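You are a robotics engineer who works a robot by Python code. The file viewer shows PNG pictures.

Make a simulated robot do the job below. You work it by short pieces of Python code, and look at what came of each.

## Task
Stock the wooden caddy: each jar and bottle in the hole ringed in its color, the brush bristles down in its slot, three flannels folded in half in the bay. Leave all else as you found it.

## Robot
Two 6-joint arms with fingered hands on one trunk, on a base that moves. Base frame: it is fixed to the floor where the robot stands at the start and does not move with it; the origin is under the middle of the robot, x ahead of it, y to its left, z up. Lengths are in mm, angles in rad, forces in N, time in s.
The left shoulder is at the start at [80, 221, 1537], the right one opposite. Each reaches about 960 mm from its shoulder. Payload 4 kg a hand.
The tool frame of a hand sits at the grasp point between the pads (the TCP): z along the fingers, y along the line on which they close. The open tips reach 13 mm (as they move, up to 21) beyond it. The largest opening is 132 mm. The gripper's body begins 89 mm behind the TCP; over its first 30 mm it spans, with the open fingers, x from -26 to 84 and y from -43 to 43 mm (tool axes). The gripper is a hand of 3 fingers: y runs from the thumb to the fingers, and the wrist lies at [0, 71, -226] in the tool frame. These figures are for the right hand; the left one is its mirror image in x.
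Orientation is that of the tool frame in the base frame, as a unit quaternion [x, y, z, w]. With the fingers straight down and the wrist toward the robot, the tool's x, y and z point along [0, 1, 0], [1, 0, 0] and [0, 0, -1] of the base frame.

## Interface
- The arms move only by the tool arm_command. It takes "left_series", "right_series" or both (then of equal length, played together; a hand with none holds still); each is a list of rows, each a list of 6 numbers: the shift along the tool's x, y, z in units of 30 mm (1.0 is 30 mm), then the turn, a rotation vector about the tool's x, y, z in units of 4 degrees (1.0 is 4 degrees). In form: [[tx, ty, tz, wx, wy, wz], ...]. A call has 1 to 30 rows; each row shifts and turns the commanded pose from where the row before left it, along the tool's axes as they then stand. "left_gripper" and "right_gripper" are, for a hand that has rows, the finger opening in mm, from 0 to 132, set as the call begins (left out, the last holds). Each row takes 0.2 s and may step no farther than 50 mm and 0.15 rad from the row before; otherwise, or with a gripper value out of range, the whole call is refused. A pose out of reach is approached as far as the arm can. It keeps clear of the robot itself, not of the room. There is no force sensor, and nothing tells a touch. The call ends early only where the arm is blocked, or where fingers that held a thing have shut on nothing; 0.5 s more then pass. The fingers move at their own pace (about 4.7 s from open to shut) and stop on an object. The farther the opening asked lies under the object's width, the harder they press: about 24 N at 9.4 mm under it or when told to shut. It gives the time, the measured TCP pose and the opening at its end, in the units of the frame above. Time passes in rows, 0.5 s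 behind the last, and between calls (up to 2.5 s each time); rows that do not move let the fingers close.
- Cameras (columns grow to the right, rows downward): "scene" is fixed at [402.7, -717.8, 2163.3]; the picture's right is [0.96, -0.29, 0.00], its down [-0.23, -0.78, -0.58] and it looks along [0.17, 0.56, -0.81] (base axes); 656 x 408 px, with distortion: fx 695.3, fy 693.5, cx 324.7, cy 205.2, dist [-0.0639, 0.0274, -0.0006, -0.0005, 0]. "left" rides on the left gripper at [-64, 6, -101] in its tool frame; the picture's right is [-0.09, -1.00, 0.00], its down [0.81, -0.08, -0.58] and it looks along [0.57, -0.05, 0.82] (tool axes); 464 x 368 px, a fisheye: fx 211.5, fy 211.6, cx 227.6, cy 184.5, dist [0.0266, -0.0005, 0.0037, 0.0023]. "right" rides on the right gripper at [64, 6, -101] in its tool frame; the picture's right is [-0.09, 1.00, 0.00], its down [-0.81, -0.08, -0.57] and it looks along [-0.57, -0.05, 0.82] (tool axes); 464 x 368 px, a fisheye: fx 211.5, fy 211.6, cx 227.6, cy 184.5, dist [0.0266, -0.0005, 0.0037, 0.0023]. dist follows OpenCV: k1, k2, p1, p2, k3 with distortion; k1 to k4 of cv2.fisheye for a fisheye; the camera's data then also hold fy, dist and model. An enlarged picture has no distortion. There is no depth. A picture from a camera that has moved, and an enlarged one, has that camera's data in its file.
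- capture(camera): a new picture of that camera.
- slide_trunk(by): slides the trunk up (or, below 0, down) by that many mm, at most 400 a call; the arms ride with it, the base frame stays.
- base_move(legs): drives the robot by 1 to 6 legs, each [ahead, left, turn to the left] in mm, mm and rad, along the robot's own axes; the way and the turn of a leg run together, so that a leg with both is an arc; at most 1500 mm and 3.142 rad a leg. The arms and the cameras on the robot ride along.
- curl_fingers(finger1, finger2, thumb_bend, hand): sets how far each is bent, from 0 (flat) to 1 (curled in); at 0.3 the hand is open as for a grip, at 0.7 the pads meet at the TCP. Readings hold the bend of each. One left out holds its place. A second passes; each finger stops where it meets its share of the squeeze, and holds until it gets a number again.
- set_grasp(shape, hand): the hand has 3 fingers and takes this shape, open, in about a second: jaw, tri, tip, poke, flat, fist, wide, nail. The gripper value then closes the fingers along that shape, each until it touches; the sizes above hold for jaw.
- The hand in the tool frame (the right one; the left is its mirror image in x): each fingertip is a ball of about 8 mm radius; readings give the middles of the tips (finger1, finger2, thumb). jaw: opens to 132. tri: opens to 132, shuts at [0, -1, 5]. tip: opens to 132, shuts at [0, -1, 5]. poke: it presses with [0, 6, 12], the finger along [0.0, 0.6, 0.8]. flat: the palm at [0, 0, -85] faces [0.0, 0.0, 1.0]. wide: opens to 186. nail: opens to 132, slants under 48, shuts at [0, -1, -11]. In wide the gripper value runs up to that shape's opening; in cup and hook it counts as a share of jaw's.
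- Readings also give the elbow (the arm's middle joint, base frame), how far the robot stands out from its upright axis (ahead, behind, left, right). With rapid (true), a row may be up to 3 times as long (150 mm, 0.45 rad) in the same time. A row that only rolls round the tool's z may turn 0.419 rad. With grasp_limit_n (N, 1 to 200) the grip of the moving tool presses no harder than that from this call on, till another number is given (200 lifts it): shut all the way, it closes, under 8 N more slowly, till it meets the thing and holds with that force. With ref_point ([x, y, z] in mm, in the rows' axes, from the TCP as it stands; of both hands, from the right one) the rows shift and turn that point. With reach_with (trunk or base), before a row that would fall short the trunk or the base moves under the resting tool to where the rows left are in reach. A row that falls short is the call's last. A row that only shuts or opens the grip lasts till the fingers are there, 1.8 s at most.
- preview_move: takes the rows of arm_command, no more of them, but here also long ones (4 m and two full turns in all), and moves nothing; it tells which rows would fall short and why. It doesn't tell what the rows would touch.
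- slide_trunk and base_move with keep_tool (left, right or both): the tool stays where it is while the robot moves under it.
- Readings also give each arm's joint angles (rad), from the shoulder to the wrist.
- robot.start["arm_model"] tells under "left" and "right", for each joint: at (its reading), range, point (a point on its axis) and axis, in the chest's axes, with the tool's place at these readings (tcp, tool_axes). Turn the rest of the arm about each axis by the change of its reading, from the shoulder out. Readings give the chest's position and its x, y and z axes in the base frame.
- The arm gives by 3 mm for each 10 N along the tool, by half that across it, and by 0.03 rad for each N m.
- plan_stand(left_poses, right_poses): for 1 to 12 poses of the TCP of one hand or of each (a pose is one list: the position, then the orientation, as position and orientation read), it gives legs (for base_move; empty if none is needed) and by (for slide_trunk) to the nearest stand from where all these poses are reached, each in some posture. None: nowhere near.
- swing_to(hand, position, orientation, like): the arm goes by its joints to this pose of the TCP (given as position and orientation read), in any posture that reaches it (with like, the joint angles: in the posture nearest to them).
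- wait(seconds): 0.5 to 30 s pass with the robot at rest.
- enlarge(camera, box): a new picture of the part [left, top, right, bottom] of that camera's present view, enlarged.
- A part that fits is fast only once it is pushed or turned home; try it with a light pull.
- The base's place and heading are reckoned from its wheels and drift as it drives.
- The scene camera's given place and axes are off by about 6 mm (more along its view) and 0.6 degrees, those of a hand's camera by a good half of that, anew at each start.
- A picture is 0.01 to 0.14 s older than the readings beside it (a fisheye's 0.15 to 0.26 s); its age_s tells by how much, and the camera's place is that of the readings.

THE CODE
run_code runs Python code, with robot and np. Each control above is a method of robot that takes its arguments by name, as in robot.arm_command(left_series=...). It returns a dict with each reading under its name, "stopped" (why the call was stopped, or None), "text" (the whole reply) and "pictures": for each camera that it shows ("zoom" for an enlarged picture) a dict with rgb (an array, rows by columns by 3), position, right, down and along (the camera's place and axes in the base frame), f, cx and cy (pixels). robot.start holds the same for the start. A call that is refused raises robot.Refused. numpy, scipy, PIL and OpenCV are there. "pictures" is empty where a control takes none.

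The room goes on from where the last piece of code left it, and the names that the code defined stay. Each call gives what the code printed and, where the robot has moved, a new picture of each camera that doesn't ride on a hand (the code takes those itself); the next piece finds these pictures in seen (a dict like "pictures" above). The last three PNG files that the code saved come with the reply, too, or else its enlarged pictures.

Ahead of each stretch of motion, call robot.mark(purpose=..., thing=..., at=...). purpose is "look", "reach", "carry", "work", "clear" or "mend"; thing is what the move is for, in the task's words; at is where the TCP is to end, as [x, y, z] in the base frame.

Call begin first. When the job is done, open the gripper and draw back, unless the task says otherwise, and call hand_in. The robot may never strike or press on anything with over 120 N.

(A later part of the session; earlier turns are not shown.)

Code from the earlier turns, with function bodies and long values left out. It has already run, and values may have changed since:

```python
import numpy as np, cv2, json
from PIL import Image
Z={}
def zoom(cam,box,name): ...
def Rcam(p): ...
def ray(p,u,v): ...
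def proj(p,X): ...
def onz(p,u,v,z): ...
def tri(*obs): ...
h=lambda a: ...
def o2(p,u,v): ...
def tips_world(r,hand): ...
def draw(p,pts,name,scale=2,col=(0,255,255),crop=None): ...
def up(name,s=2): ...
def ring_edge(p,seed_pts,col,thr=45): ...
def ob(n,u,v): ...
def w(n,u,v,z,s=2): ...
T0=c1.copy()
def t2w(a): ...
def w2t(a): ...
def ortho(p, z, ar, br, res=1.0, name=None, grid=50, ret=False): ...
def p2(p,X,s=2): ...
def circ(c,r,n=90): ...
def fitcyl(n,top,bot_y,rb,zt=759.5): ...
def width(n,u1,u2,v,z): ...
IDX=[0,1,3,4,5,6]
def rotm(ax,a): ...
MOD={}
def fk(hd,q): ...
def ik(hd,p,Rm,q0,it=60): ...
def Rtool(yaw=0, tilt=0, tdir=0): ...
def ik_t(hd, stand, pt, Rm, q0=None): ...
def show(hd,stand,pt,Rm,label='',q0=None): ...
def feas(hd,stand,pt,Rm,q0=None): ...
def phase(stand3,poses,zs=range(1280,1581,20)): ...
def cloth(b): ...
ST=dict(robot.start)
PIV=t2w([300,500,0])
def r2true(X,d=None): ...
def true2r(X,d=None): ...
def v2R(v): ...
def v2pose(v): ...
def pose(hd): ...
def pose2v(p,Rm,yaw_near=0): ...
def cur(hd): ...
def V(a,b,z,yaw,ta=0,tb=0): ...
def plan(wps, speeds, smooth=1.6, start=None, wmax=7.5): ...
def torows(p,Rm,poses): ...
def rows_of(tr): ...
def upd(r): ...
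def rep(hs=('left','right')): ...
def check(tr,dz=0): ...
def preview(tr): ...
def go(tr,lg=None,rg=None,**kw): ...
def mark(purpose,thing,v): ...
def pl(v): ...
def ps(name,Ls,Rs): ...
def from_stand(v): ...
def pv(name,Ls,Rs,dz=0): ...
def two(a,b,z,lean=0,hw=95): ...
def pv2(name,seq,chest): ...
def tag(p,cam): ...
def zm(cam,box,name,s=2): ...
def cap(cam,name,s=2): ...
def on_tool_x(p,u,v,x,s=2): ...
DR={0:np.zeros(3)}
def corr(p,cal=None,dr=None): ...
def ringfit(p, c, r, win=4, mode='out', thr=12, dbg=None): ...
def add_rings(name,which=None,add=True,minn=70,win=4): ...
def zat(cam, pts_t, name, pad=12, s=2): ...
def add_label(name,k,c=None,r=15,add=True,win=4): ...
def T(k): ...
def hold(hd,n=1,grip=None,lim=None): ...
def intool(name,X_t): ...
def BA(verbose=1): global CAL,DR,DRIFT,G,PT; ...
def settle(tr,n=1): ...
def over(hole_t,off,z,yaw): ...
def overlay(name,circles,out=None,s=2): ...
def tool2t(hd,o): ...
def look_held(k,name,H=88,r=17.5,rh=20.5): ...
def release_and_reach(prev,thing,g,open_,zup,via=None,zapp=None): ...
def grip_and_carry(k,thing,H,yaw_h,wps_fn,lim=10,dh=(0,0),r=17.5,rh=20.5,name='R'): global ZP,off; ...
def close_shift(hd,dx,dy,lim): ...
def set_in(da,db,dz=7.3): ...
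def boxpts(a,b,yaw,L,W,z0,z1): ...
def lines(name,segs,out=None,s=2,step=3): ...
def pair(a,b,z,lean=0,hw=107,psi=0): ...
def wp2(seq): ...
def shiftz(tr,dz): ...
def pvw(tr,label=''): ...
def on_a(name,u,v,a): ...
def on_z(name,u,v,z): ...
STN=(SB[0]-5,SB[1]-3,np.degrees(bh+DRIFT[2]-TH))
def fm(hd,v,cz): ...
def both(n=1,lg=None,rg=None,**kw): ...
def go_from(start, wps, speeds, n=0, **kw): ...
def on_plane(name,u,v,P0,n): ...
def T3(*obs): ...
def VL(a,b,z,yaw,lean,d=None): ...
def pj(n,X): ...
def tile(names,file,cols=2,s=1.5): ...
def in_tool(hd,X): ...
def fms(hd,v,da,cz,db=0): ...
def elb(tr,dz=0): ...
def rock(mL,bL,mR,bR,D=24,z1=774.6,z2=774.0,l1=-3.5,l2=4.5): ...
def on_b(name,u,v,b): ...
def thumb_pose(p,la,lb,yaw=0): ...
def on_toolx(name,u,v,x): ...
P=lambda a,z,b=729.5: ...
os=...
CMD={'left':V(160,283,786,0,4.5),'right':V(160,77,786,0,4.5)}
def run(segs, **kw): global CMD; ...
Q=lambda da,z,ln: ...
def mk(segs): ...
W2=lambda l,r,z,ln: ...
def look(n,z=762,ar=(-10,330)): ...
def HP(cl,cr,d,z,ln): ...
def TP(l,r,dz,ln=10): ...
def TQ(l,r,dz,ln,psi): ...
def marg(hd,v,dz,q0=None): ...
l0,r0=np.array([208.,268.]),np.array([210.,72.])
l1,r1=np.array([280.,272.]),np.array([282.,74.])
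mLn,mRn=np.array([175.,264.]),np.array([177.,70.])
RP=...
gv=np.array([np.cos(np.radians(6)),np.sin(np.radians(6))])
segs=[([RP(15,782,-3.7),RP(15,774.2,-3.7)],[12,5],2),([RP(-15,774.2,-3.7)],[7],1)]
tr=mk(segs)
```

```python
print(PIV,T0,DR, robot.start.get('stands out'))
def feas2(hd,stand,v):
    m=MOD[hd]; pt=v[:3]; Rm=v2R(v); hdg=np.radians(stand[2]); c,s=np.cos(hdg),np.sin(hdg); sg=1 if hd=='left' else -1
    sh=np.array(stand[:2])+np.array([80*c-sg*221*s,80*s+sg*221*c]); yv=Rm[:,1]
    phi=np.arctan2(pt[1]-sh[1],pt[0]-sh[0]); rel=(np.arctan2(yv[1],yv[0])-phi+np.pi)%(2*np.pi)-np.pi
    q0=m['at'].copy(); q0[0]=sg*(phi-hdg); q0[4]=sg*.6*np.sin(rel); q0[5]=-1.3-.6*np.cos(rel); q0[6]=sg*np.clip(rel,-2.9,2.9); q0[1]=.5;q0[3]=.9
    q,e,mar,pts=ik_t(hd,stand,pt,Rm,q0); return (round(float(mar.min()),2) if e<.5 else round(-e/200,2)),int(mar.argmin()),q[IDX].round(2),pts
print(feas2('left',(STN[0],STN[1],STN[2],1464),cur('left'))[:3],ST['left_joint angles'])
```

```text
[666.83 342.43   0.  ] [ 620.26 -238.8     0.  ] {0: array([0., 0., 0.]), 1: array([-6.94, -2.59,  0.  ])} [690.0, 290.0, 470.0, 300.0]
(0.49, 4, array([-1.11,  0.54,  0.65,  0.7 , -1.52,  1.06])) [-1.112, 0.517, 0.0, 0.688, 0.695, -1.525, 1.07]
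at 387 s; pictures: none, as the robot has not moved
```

```python
def XP(c,rot,d,z,ln,hw=98):
    y=rot-90; f=np.array([np.cos(np.radians(y)),np.sin(np.radians(y))]); u=np.array([-f[1],f[0]])
    return tuple(V(*(np.array(c)+d*f+s*hw*u),z,y,ln*f[0],ln*f[1]) for s in (1,-1))
for c in ((180,170),(180,220)):
  for hdg in (-40,-55,-70,-84):
    for cz in (1464,1520,1560):
        st=(STN[0],STN[1],hdg,cz)
        res=[[feas2(hd,st,XP(c,6,d,774.5,ln)[i])[:2] for d,ln in ((13,-3.7),(-13,4.5))] for i,hd in enumerate(('left','right'))]
        print(c,hdg,cz,res)
```

```text
(180, 170) -40 1464 [[(np.float64(-0.1), 4), (0.16, 4)], [(0.05, 4), (0.18, 4)]]
(180, 170) -40 1520 [[(np.float64(-0.26), 2), (np.float64(-0.06), 2)], [(0.21, 4), (0.33, 4)]]
(180, 170) -40 1560 [[(np.float64(-0.38), 2), (np.float64(-0.18), 2)], [(0.34, 4), (0.45, 4)]]
(180, 170) -55 1464 [[(0.04, 4), (0.04, 4)], [(0.09, 4), (0.19, 4)]]
(180, 170) -55 1520 [[(np.float64(-0.07), 2), (0.25, 4)], [(0.26, 4), (0.35, 4)]]
(180, 170) -55 1560 [[(np.float64(-0.2), 2), (0.3, 2)], [(0.42, 4), (0.49, 4)]]
(180, 170) -70 1464 [[(np.float64(-0.12), 4), (np.float64(-0.02), 4)], [(0.15, 4), (0.21, 4)]]
(180, 170) -70 1520 [[(0.15, 4), (0.17, 4)], [(0.38, 4), (0.4, 4)]]
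(180, 170) -70 1560 [[(np.float64(-0.02), 2), (0.33, 4)], [(np.float64(-0.08), 2), (0.57, 4)]]
(180, 170) -84 1464 [[(np.float64(-0.17), 4), (np.float64(-0.02), 4)], [(0.26, 4), (0.26, 4)]]
(180, 170) -84 1520 [[(0.08, 4), (0.16, 4)], [(np.float64(-0.12), 2), (0.5, 4)]]
(180, 170) -84 1560 [[(0.25, 4), (0.3, 4)], [(np.float64(-0.24), 2), (np.float64(-0.09), 2)]]
(180, 220) -40 1464 [[(0.1, 4), (0.06, 4)], [(0.11, 4), (0.25, 4)]]
(180, 220) -40 1520 [[(np.float64(-0.12), 2), (0.3, 4)], [(0.26, 4), (0.4, 4)]]
(180, 220) -40 1560 [[(np.float64(-0.24), 2), (np.float64(-0.05), 2)], [(0.37, 4), (0.51, 4)]]
(180, 220) -55 1464 [[(np.float64(-0.08), 4), (np.float64(-0.0), 4)], [(0.13, 4), (0.25, 4)]]
(180, 220) -55 1520 [[(0.19, 4), (0.19, 4)], [(0.29, 4), (0.4, 4)]]
(180, 220) -55 1560 [[(np.float64(-0.06), 2), (0.36, 4)], [(0.42, 4), (0.52, 4)]]
(180, 220) -70 1464 [[(np.float64(-0.18), 4), (np.float64(-0.03), 4)], [(0.16, 4), (0.24, 4)]]
(180, 220) -70 1520 [[(0.08, 4), (0.16, 4)], [(0.34, 4), (0.41, 4)]]
(180, 220) -70 1560 [[(0.26, 4), (0.29, 4)], [(0.32, 2), (0.56, 4)]]
(180, 220) -84 1464 [[(np.float64(-0.18), 4), (0.01, 4)], [(0.21, 4), (0.26, 4)]]
(180, 220) -84 1520 [[(0.06, 4), (0.17, 4)], [(np.float64(-0.01), 2), (0.46, 4)]]
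(180, 220) -84 1560 [[(0.21, 4), (0.3, 4)], [(np.float64(-0.15), 2), (0.18, 2)]]
at 387 s; pictures: none, as the robot has not moved
```

```python
for c,rot,z,ln in (((170,215),50,845,14),((160,215),45,835,10),((160,225),55,835,12),((150,225),60,830,12)):
    ps=XP(c,rot,0,z,ln,hw=102)
    print(c,rot,z,ln,[[feas2(hd,(STN[0],STN[1],h_,1515),ps[i])[0] for h_ in (0,-20,-40,-65)] for i,hd in enumerate(('left','right'))])
for c in ((185,195),):
  for hdg in (-55,-60,-65):
    for cz in (1505,1520,1535):
        st=(STN[0],STN[1],hdg,cz)
        print(c,hdg,cz,[[feas2(hd,st,XP(c,1,d,774.5,ln)[i])[0] for d,ln in ((10,-3.7),(-16,-3.7),(-16,4.5),(10,4.5))] for i,hd in enumerate(('left','right'))])
```

```text
(170, 215) 50 845 14 [[0.23, 0.14, 0.1, 0.11], [0.11, 0.06, 0.05, 0.09]]
(160, 215) 45 835 10 [[0.26, 0.12, 0.06, 0.05], [0.07, 0.03, 0.02, 0.06]]
(160, 225) 55 835 12 [[0.22, 0.15, 0.12, 0.14], [0.11, 0.06, 0.04, 0.08]]
(150, 225) 60 830 12 [[0.24, 0.18, 0.17, 0.2], [0.14, 0.07, 0.05, 0.1]]
(185, 195) -55 1505 [[0.22, 0.14, 0.18, 0.22], [0.27, 0.3, 0.38, 0.36]]
(185, 195) -55 1520 [[np.float64(-0.0), 0.22, 0.24, 0.28], [0.32, 0.34, 0.43, 0.4]]
(185, 195) -55 1535 [[np.float64(-0.06), 0.33, 0.3, 0.36], [0.36, 0.38, 0.47, 0.45]]
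(185, 195) -60 1505 [[0.14, 0.09, 0.15, 0.18], [0.29, 0.31, 0.39, 0.36]]
(185, 195) -60 1520 [[0.23, 0.16, 0.21, 0.24], [0.33, 0.35, 0.43, 0.41]]
(185, 195) -60 1535 [[0.31, 0.24, 0.27, 0.31], [0.38, 0.4, 0.48, 0.46]]
(185, 195) -65 1505 [[0.1, 0.06, 0.14, 0.16], [0.3, 0.32, 0.39, 0.37]]
(185, 195) -65 1520 [[0.17, 0.12, 0.19, 0.21], [0.35, 0.36, 0.44, 0.42]]
(185, 195) -65 1535 [[0.25, 0.19, 0.25, 0.27], [0.41, 0.41, 0.49, 0.47]]
at 387 s; pictures: none, as the robot has not moved
```

```python
l0,r0=np.array([226.,268.]),np.array([250.,78.]); l1,r1=np.array([298.,298.]),np.array([298.,102.])
segs=[([RP(-12,781,-3),RP(-6,806,5),TQ(l0-[12,0],r0-[12,0],32,18,5),TQ(l0,r0,9,18,5),TQ(l0,r0,-0.5,18,5)],[5,14,26,14,5],2),([TQ(l1,r1,-0.5,22,2)],[12],1),([TQ(l1,r1,7,22,2),TQ(l1-[6,0],r1-[6,0],18,22,0)],[6,12],0)]
tr=mk(segs); check(tr)
if pvw(tr):
    mark('mend','pink flannel',segs[-1][0][-1][1]); run(segs)
    upd(robot.slide_trunk(by=58))
    for hd in CMD: CMD[hd]=CMD[hd]+[0,0,58,0,0,0]
    rep()
    zat('scene',[[20,40,760],[20,340,760],[350,340,760],[350,40,760]],'z122',pad=6)
    zat('scene',[[365,362,796],[565,362,796],[565,680,860],[365,680,796]],'c122',pad=6,s=0)
```

```text
check left rows 27 err 0.0 margin (np.float64(0.41), 4, 3) end q [-0.95  0.5   0.84  0.26 -1.53  0.91] wrist max a 303 b 562 elbow min z 1138
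 check right rows 27 err 0.0 margin (np.float64(0.06), 4, 1) end q [ 0.54 -0.03  1.56 -0.17 -1.8  -0.56] wrist max a 303 b 301 elbow min z 1087
 every row is in reach
  miss left [-0.8 -0.2  2.7  0.2  0.5  0. ]
  miss right [-1.6 -1.3  1.9  0.1  0.5  0.1]
27 rows, stopped: None
left [316.3 297.9 861.4   0.2  22.5   0. ] grip 37.5 q [-0.95  0.48  0.89  0.25 -1.54  0.93] tips [[-11.8, 26.6, 5.2], [12.2, 27.8, 5.4], [0.2, -27.4, 5.5]]
right [315.2 100.2 860.1   0.1  22.5   0.1] grip 38.1 q [ 0.56 -0.04  1.59 -0.16 -1.8  -0.58] tips [[12.2, 26.9, 4.6], [-12.4, 27.4, 4.8], [-0.2, -28.3, 4.3]]
chest z 1520.9 t 393.9
at 394 s; pictures: scene, z122.png
```

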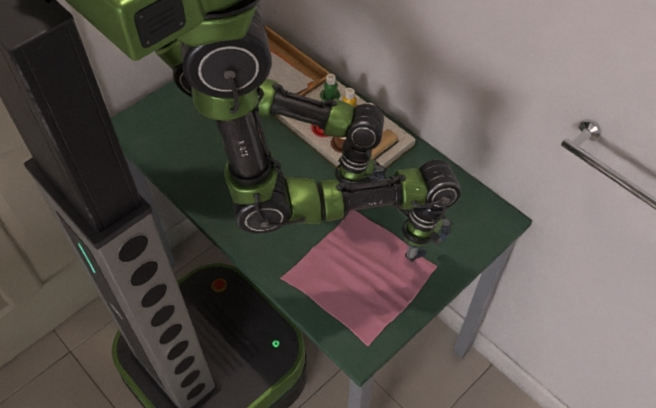

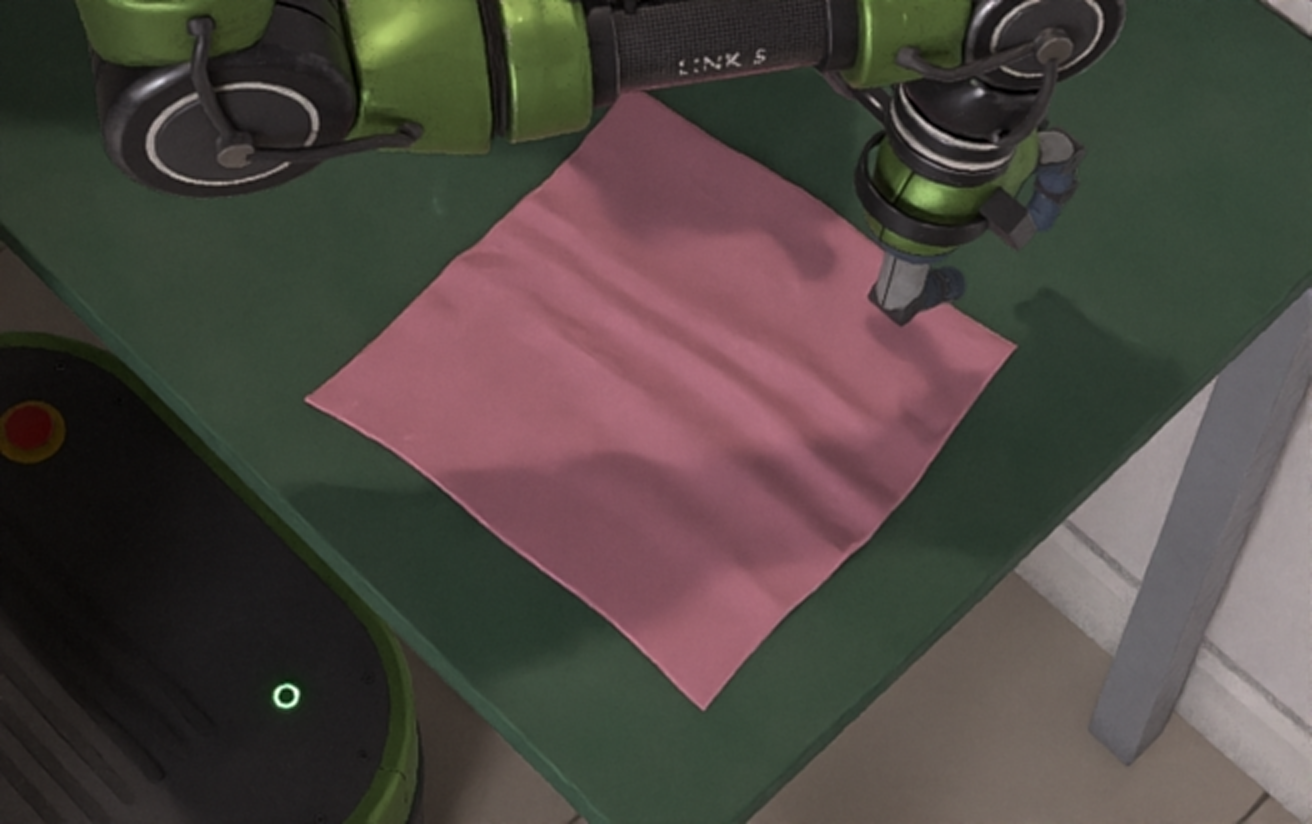

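```python
print('nl',on_z('z122',305,400,762),'nr',on_z('z122',705,710,762),'fr',on_z('z122',1017,346,762))
ps=XP((172,212),50,0,845,14,hw=103)
segs=[([XP((245,205),70,0,855,19,hw=102),ps],[26,26],1)]
tr=mk(segs); check(tr)
if pvw(tr):
    mark('reach','pink flannel',XP((180,180),2,8,790,0)[1]); run(segs); rep()
    r=upd(robot.base_move(legs=[[0,0,float(np.radians(-60))]],keep_tool='both')); print(r['text'][:600]); rep(); print(ST['robot x, y, heading'])
    cap('left','L123'); cap('right','R123')
```

```text
nl [ 45.89 305.45 762.  ] nr [ 73.58  47.58 762.  ] fr [331.95  77.7  762.  ]
 check left rows 11 err 0.0 margin (np.float64(0.26), 4, 10) end q [-1.04  0.46  0.86  0.15 -1.75  0.33] wrist max a 295 b 574 elbow min z 1196
 check right rows 11 err 0.0 margin (np.float64(0.12), 4, 6) end q [ 0.9  -0.43  1.87 -0.09 -1.88 -0.21] wrist max a 287 b 385 elbow min z 1144
 right hand would fall short: row 9, 10 (row 9: the arm would meet the robot's body; short by 9.0 mm and 0.035 rad; the last pose is in reach with the trunk moved by 50.0 mm; with reach_with the robot looks for a place from which the rows are in reach)
at 394 s; pictures: scene
```

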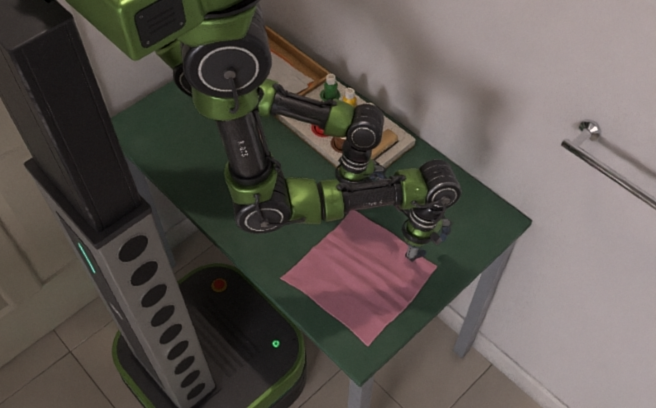

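```python
ps=XP((190,212),56,0,828,11,hw=103)
print([[feas2(hd,(STN[0],STN[1],h_,1521),ps[i])[0] for h_ in (0,-20,-40,-60)] for i,hd in enumerate(('left','right'))])
segs=[([XP((255,205),74,0,848,18,hw=102),ps],[26,26],1)]
tr=mk(segs); check(tr)
if pvw(tr):
    mark('reach','pink flannel',XP((188,192),6,8,790,0)[1]); run(segs); rep()
    r=upd(robot.base_move(legs=[[0,0,float(np.radians(-60))]],keep_tool='both')); print(r['text'][:600]); rep(); print(ST['robot x, y, heading'])
    cap('left','L123'); cap('right','R123')
```

```text
[[0.34, 0.2, 0.14, 0.13], [0.1, 0.06, 0.07, 0.13]]
 check left rows 10 err 0.0 margin (np.float64(0.33), 4, 7) end q [-1.01  0.54  0.67  0.2  -1.68  0.38] wrist max a 295 b 569 elbow min z 1201
 check right rows 10 err 0.0 margin (np.float64(0.1), 4, 9) end q [ 0.81 -0.33  1.74 -0.11 -1.91 -0.23] wrist max a 288 b 352 elbow min z 1144
 every row is in reach
  miss left [-0.5 -0.6  2.1  0.3  0.4  0.2]
  miss right [-0.1 -1.   0.2 -0.   0.8  0.4]
10 rows, stopped: None
left [247.1 296.7 830.1 -33.7   9.6  -6. ] grip 37.5 q [-1.02  0.53  0.7   0.2  -1.69  0.4 ] tips [[-11.8, 26.6, 5.2], [12.2, 27.8, 5.4], [0.2, -27.4, 5.5]]
right [132.3 125.6 828.2 -34.   10.   -5.8] grip 38.1 q [ 0.84 -0.33  1.75 -0.11 -1.9  -0.26] tips [[12.2, 26.9, 4.6], [-12.4, 27.4, 4.8], [-0.2, -28.3, 4.3]]
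chest z 1520.8 t 396.1
t: 405.0
left_position: [716.4, 146.3, 830.4]
left_orientation: [0.744, 0.662, 0.066, 0.072]
left_grip_width: 37.5
left_shape: jaw
left_bend: [0.59, 0.59, 0.59]
left_fingertips: [[-11.8, 26.6, 5.2], [12.2, 27.8, 5.4], [0.2, -27.4, 5.5]]
left_joint angles: [-0.079, -0.194, 0.0, 1.641, 0.257, -1.88, 0.56]
left_elbow: [473.0, 346.0, 1145.9]
right_position: [692.6, -59.5, 827.8]
right_orientation: [0.744, 0.66, 0.071, 0.073]
right_grip_width: 38.1
right_shape: jaw
right_bend: [0.59, 0.58, 0.58]
right_fingertips: [[12.2, 26.9, 4.6], [-12.4, 27.4, 4.8], [-0.2, -28.3, 4.3]]
right_joint angles: [-0.53
left [250.  303.  830.4 -33.    9.5  -6. ] grip 37.5 q [-0.08 -0.19  1.64  0.26 -1.88  0.56] tips [[-11.8, 26.6, 5.2], [12.2, 27.8, 5.4], [0.2, -27.4, 5.5]]
right [137.3 129.2 827.8 -33.2  10.1  -5.9] grip 38.1 q [-0.53  0.23  1.15  0.05 -1.87  0.08] tips [[12.2, 26.9, 4.6], [-12.4, 27.4, 4.8], [-0.2, -28.3, 4.3]]
chest z 1520.8 t 405.0
[314.5, 187.3, -0.57]
at 405 s; pictures: scene, L123.png, R123.png
```

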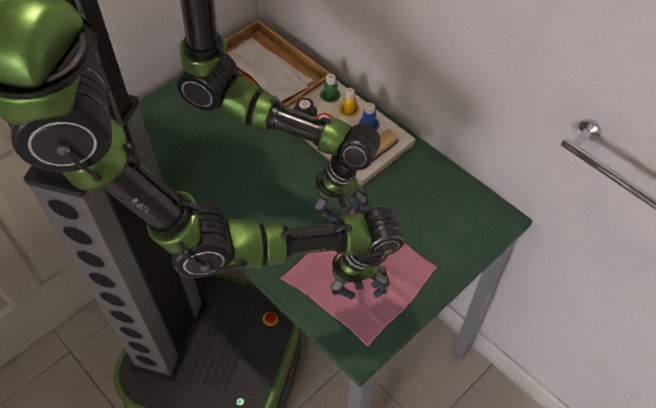

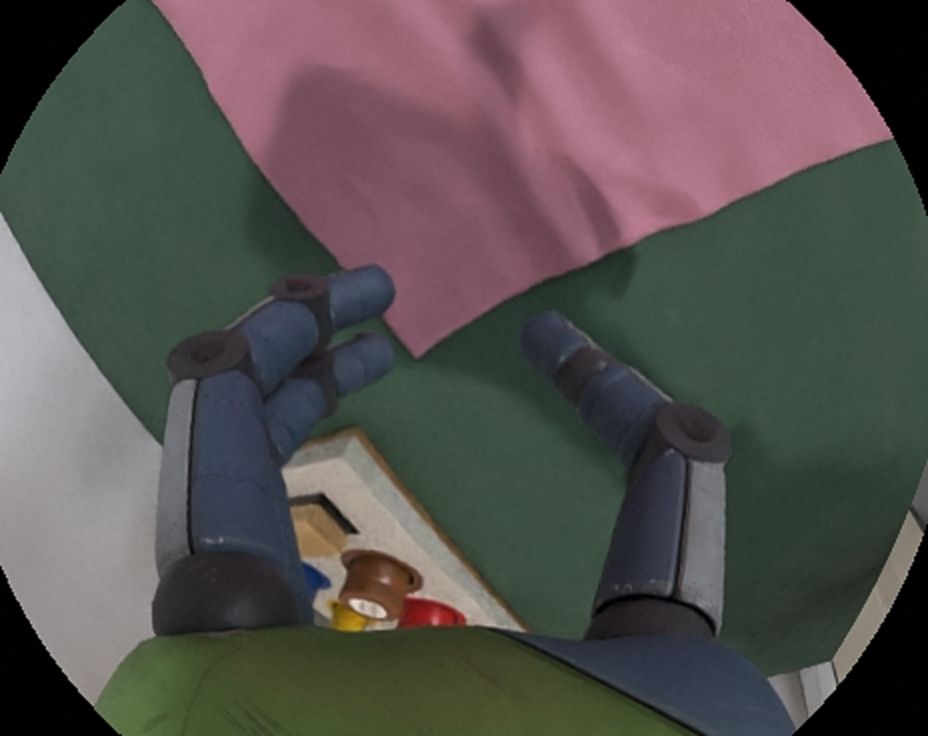

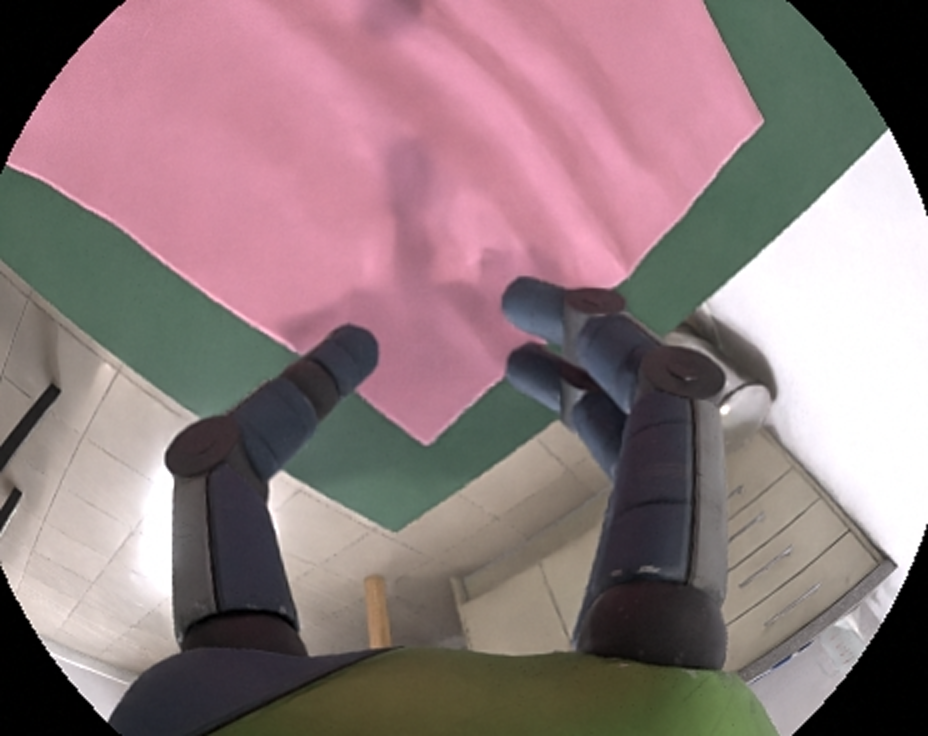

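```python
print('nr',on_z('R123',428,445,762),'fr',on_z('R123',764,121,762),'fl',on_z('L123',417,358,762),'caddy',on_z('L123',358,429,796))
zat('scene',[[20,40,760],[20,340,760],[350,340,760],[350,40,760]],'z123',pad=6)
ortho(Z['L123'],762,(20,380),(20,380),0.6,'oL.png',20); ortho(Z['R123'],762,(20,380),(20,380),0.6,'oR.png',20)
im=np.hstack([np.array(Image.open('oL.png')),np.array(Image.open('oR.png'))]); Image.fromarray(im).save('o123.png'); os.remove('oL.png'); os.remove('oR.png')
```

```text
nr [ 79.04  53.31 762.  ] fr [332.97  82.61 762.  ] fl [304.49 333.65 762.  ] caddy [334.11 343.3  796.  ]
at 405 s; pictures: z123.png, o123.png
```

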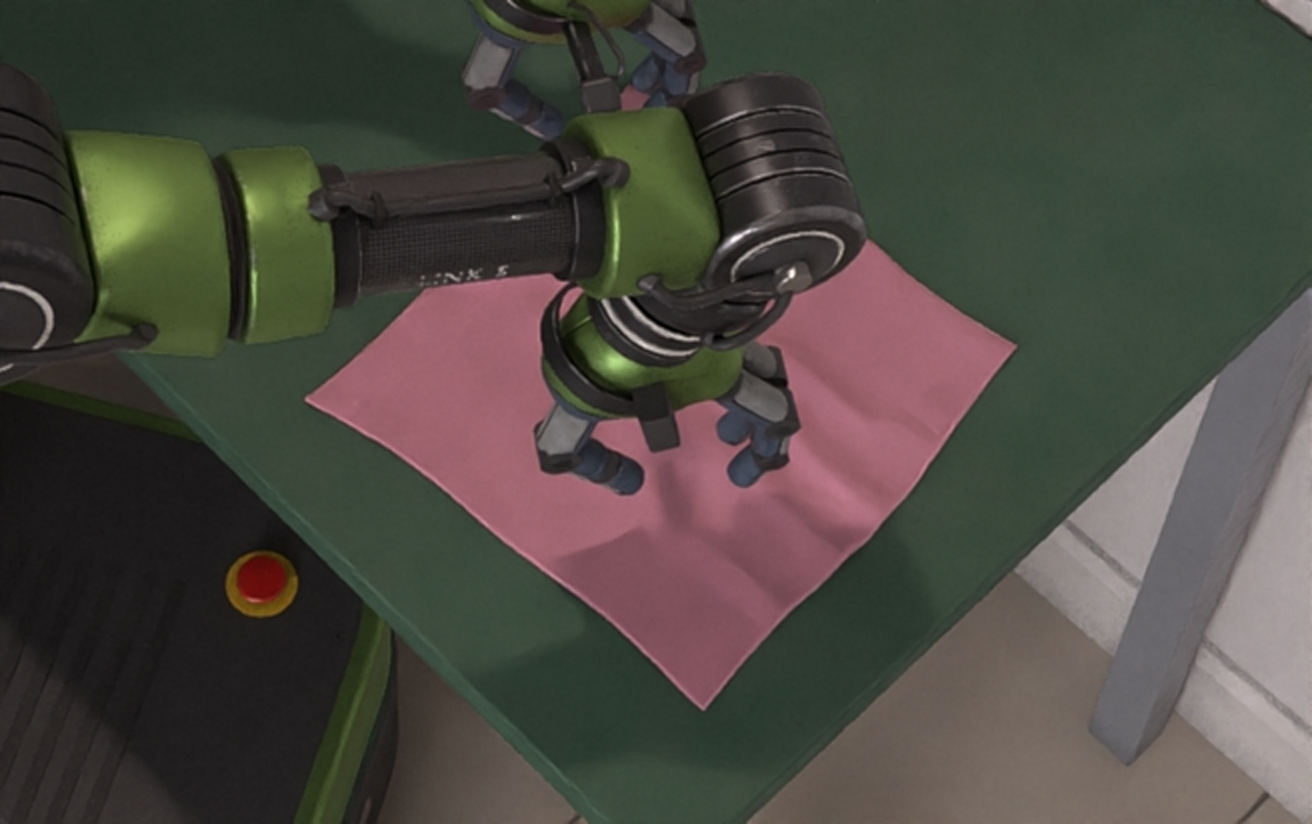

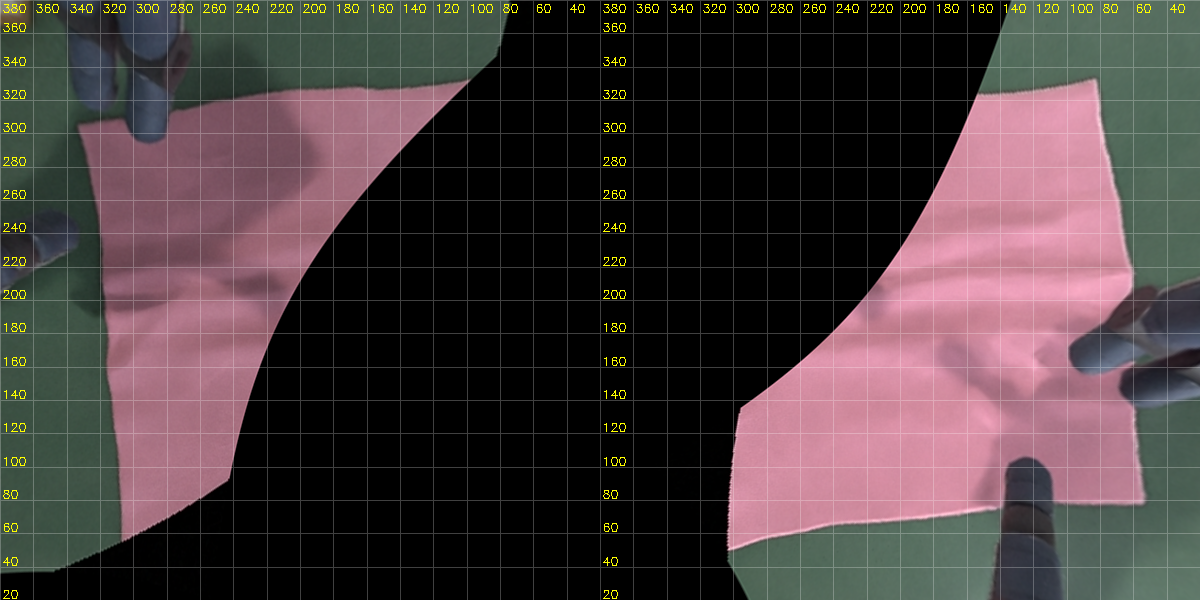

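```python
CMD={hd:cur(hd) for hd in ('left','right')}
cc=(198,194.6); X=lambda d,z,ln:XP(cc,6.4,d,z,ln,hw=99.5)
segs=[([XP((196,203),31,0,812,6,hw=101),X(8,796,1),X(8,789,-1)],[24,24,7],1)]
tr=mk(segs); check(tr)
def lookx(n,z=762,file=True):
    cap('left',f'L{n}',0); cap('right',f'R{n}',0); tile([f'L{n}',f'R{n}'],f't{n}.png')
    ims=[]
    for nm,ur in ((f'L{n}',(165,-35)),(f'R{n}',(35,-165))):
        y=np.radians(6.4-90); f=np.array([np.cos(y),np.sin(y)]); u=np.array([-f[1],f[0]]); res=0.36
        D,U=np.meshgrid(np.arange(150,-150,-res),np.arange(ur[0],ur[1],-res),indexing='ij')
        P=np.array(cc)+D[...,None]*f+U[...,None]*u
        q=proj(corr(Z[nm]),t2w(np.c_[P.reshape(-1,2),np.full(D.size,z)])).astype(np.float32)
        im=cv2.remap(Z[nm]['rgb'],q[:,0].reshape(D.shape),q[:,1].reshape(D.shape),cv2.INTER_CUBIC); ov=im.copy()
        for v in range(-140,141,20):
            yy=int((150-v)/res); cv2.line(ov,(0,yy),(im.shape[1],yy),(255,255,255),1)
            for t in (im,ov): cv2.putText(t,str(v),(2,yy-2),0,.4,(255,255,0),1)
        for v in range(-160,161,20):
            xx=int((ur[0]-v)/res); cv2.line(ov,(xx,0),(xx,im.shape[0]),(255,255,255),1)
            for t in (im,ov): cv2.putText(t,str(v),(xx+2,12),0,.4,(255,255,0),1)
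        ims.append(cv2.addWeighted(im,.75,ov,.25,0))
    Image.fromarray(np.hstack(ims)).save(f'o{n}.png')
if pvw(tr):
    mark('reach','pink flannel',segs[-1][0][-1][1]); run(segs); rep(); lookx(124)
```

```text
check left rows 14 err 0.0 margin (np.float64(0.04), 4, 4) end q [-0.17  0.37  0.79 -0.18 -1.85 -0.25] wrist max a 307 b 580 elbow min z 1144
 check right rows 14 err 0.0 margin (np.float64(0.13), 4, 1) end q [-0.45  0.2   1.04  0.54 -1.72  0.83] wrist max a 154 b 279 elbow min z 1158
 every row is in reach
  miss left [-0.9 -1.3 -0.4 -0.1  0.  -0.2]
  miss right [-0.5 -0.4 -0.6 -0.1  0.1 -0.3]
14 rows, stopped: None
left [296.8 196.4 788.6 -83.7  -0.1   0.8] grip 37.5 q [-0.17  0.35  0.83 -0.17 -1.86 -0.25] tips [[-11.8, 26.6, 5.2], [12.2, 27.8, 5.4], [0.2, -27.4, 5.5]]
right [ 99.5 175.1 788.4 -83.7   0.    0.7] grip 38.1 q [-0.45  0.18  1.07  0.54 -1.72  0.83] tips [[12.2, 26.9, 4.6], [-12.4, 27.4, 4.8], [-0.2, -28.3, 4.3]]
chest z 1520.8 t 409.0
at 409 s; pictures: scene, t124.png, o124.png
```

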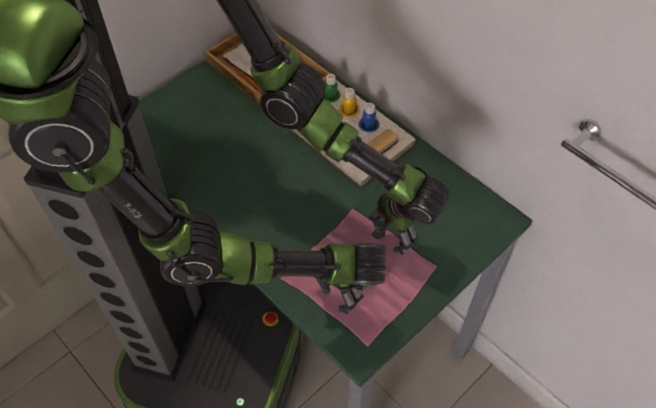

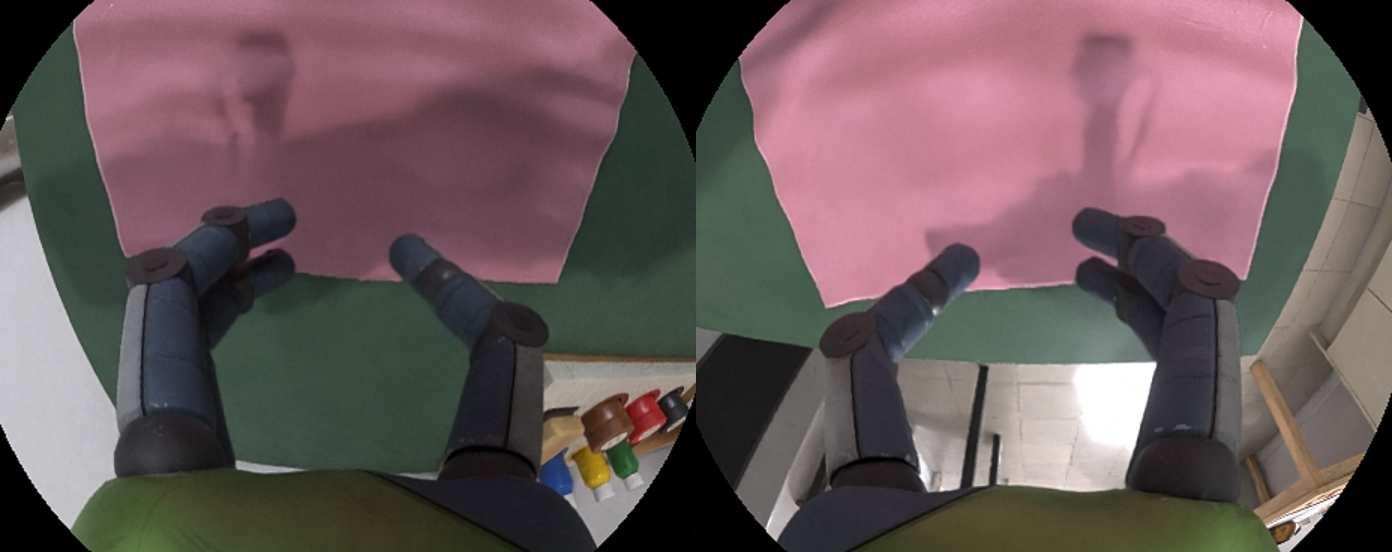

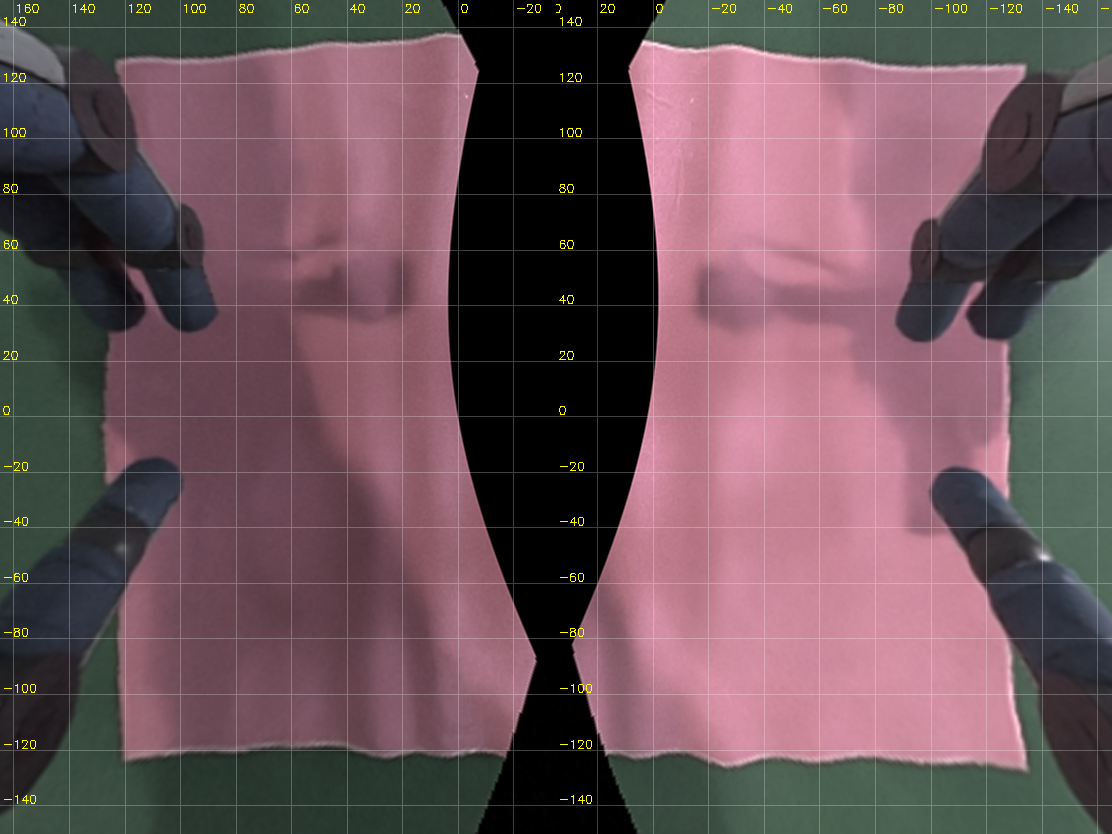

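```python
X=lambda d,z,ln:(XP(cc,6.4,d-0.3,z,ln,hw=99.5)[0],XP(cc,6.4,d-3.3,z,ln,hw=99.5)[1])
segs=[([X(12,781,-3.5),X(12,774.3,-3.5)],[8,5],2),([X(-13,774.3,-3.5)],[7],1)]
tr=mk(segs); check(tr)
if pvw(tr):
    mark('work','pink flannel',segs[-1][0][-1][1]); run(segs); rep(); lookx(125)
```

```text
check left rows 12 err 0.0 margin (np.float64(0.17), 4, 0) end q [-0.16  0.37  0.73 -0.19 -1.83 -0.25] wrist max a 308 b 402 elbow min z 1185
 check right rows 12 err 0.0 margin (np.float64(0.29), 4, 0) end q [-0.48  0.2   0.98  0.58 -1.69  0.82] wrist max a 110 b 274 elbow min z 1161
 every row is in reach
  miss left [-1.  -2.9  1.6 -0.1  0.2 -0.4]
  miss right [ 0.4 -2.2  1.7 -0.1  0.3 -0.6]
12 rows, stopped: None
left [294.4 216.  775.9 -83.7  -0.2   3.1] grip 36.7 q [-0.17  0.35  0.78 -0.19 -1.85 -0.24] tips [[-11.1, 28.9, 4.4], [12.6, 18.6, 3.5], [0.2, -27.4, 5.5]]
right [ 97.7 197.5 776.  -83.7  -0.1   2.9] grip 37.2 q [-0.48  0.18  1.02  0.57 -1.69  0.83] tips [[11.6, 29.0, 4.9], [-12.3, 18.0, 4.2], [-0.2, -28.3, 4.3]]
chest z 1520.8 t 412.0
at 413 s; pictures: scene, t125.png, o125.png
```

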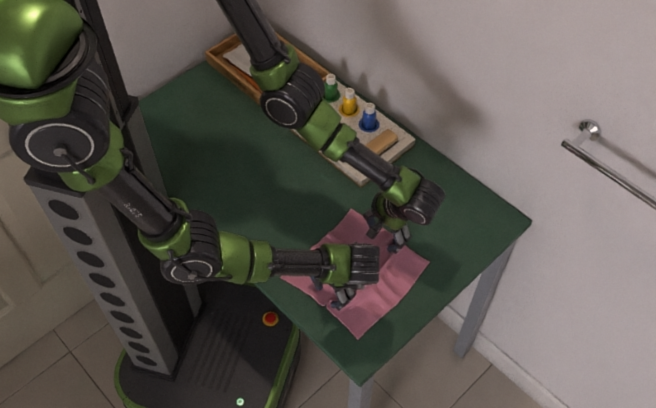

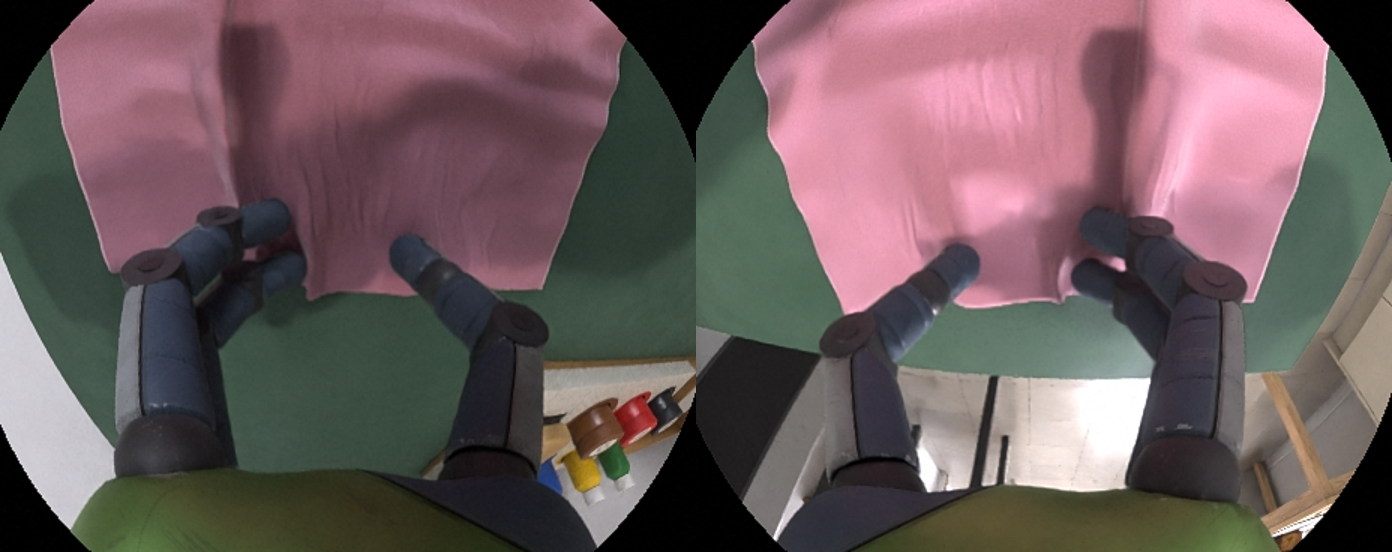

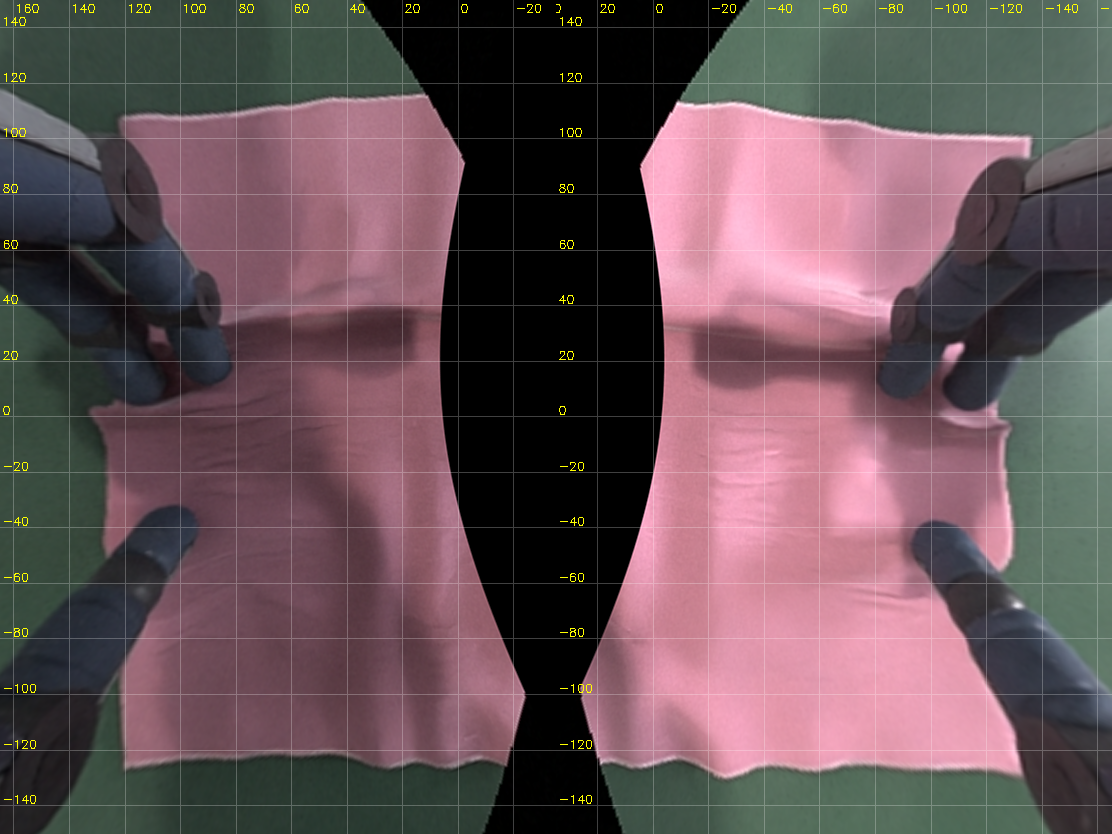

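```python
segs=[([X(-12,781,-3),X(-8,793,5),X(6,790,12),X(7,778.0,12)],[6,10,10,6],2),([X(34,778.0,12)],[7],1)]
tr=mk(segs); check(tr)
if pvw(tr):
    mark('work','pink flannel',segs[-1][0][-1][1]); run(segs); rep(); lookx(126)
    zm('left',[160,70,330,230],'Lz126'); zm('right',[140,70,310,240],'Rz126')
```

```text
check left rows 16 err 0.0 margin (np.float64(0.14), 4, 1) end q [-0.15  0.27  0.94 -0.13 -1.68 -0.26] wrist max a 305 b 467 elbow min z 1158
 check right rows 16 err 0.0 margin (np.float64(0.31), 4, 1) end q [-0.51  0.14  1.11  0.39 -1.56  0.87] wrist max a 107 b 302 elbow min z 1150
 every row is in reach
  miss left [-0.8  0.2  1.5  0.1 -0.1  0.5]
  miss right [-0.2  1.   1.5 -0.2  0.1  0.5]
16 rows, stopped: None
left [299.8 172.4 779.5 -83.5   1.3 -11.4] grip 35.0 q [-0.15  0.26  0.96 -0.13 -1.7  -0.26] tips [[-11.7, 27.2, 6.6], [11.6, 27.0, 4.6], [0.1, -24.6, 3.4]]
right [102.4 154.  779.5 -83.8   1.5 -11.5] grip 37.8 q [-0.5   0.13  1.14  0.4  -1.57  0.87] tips [[12.0, 27.2, 4.6], [-11.7, 27.2, 4.8], [-0.4, -26.0, 4.3]]
chest z 1520.7 t 416.5
at 417 s; pictures: scene, o126.png, Lz126.png, Rz126.png
```

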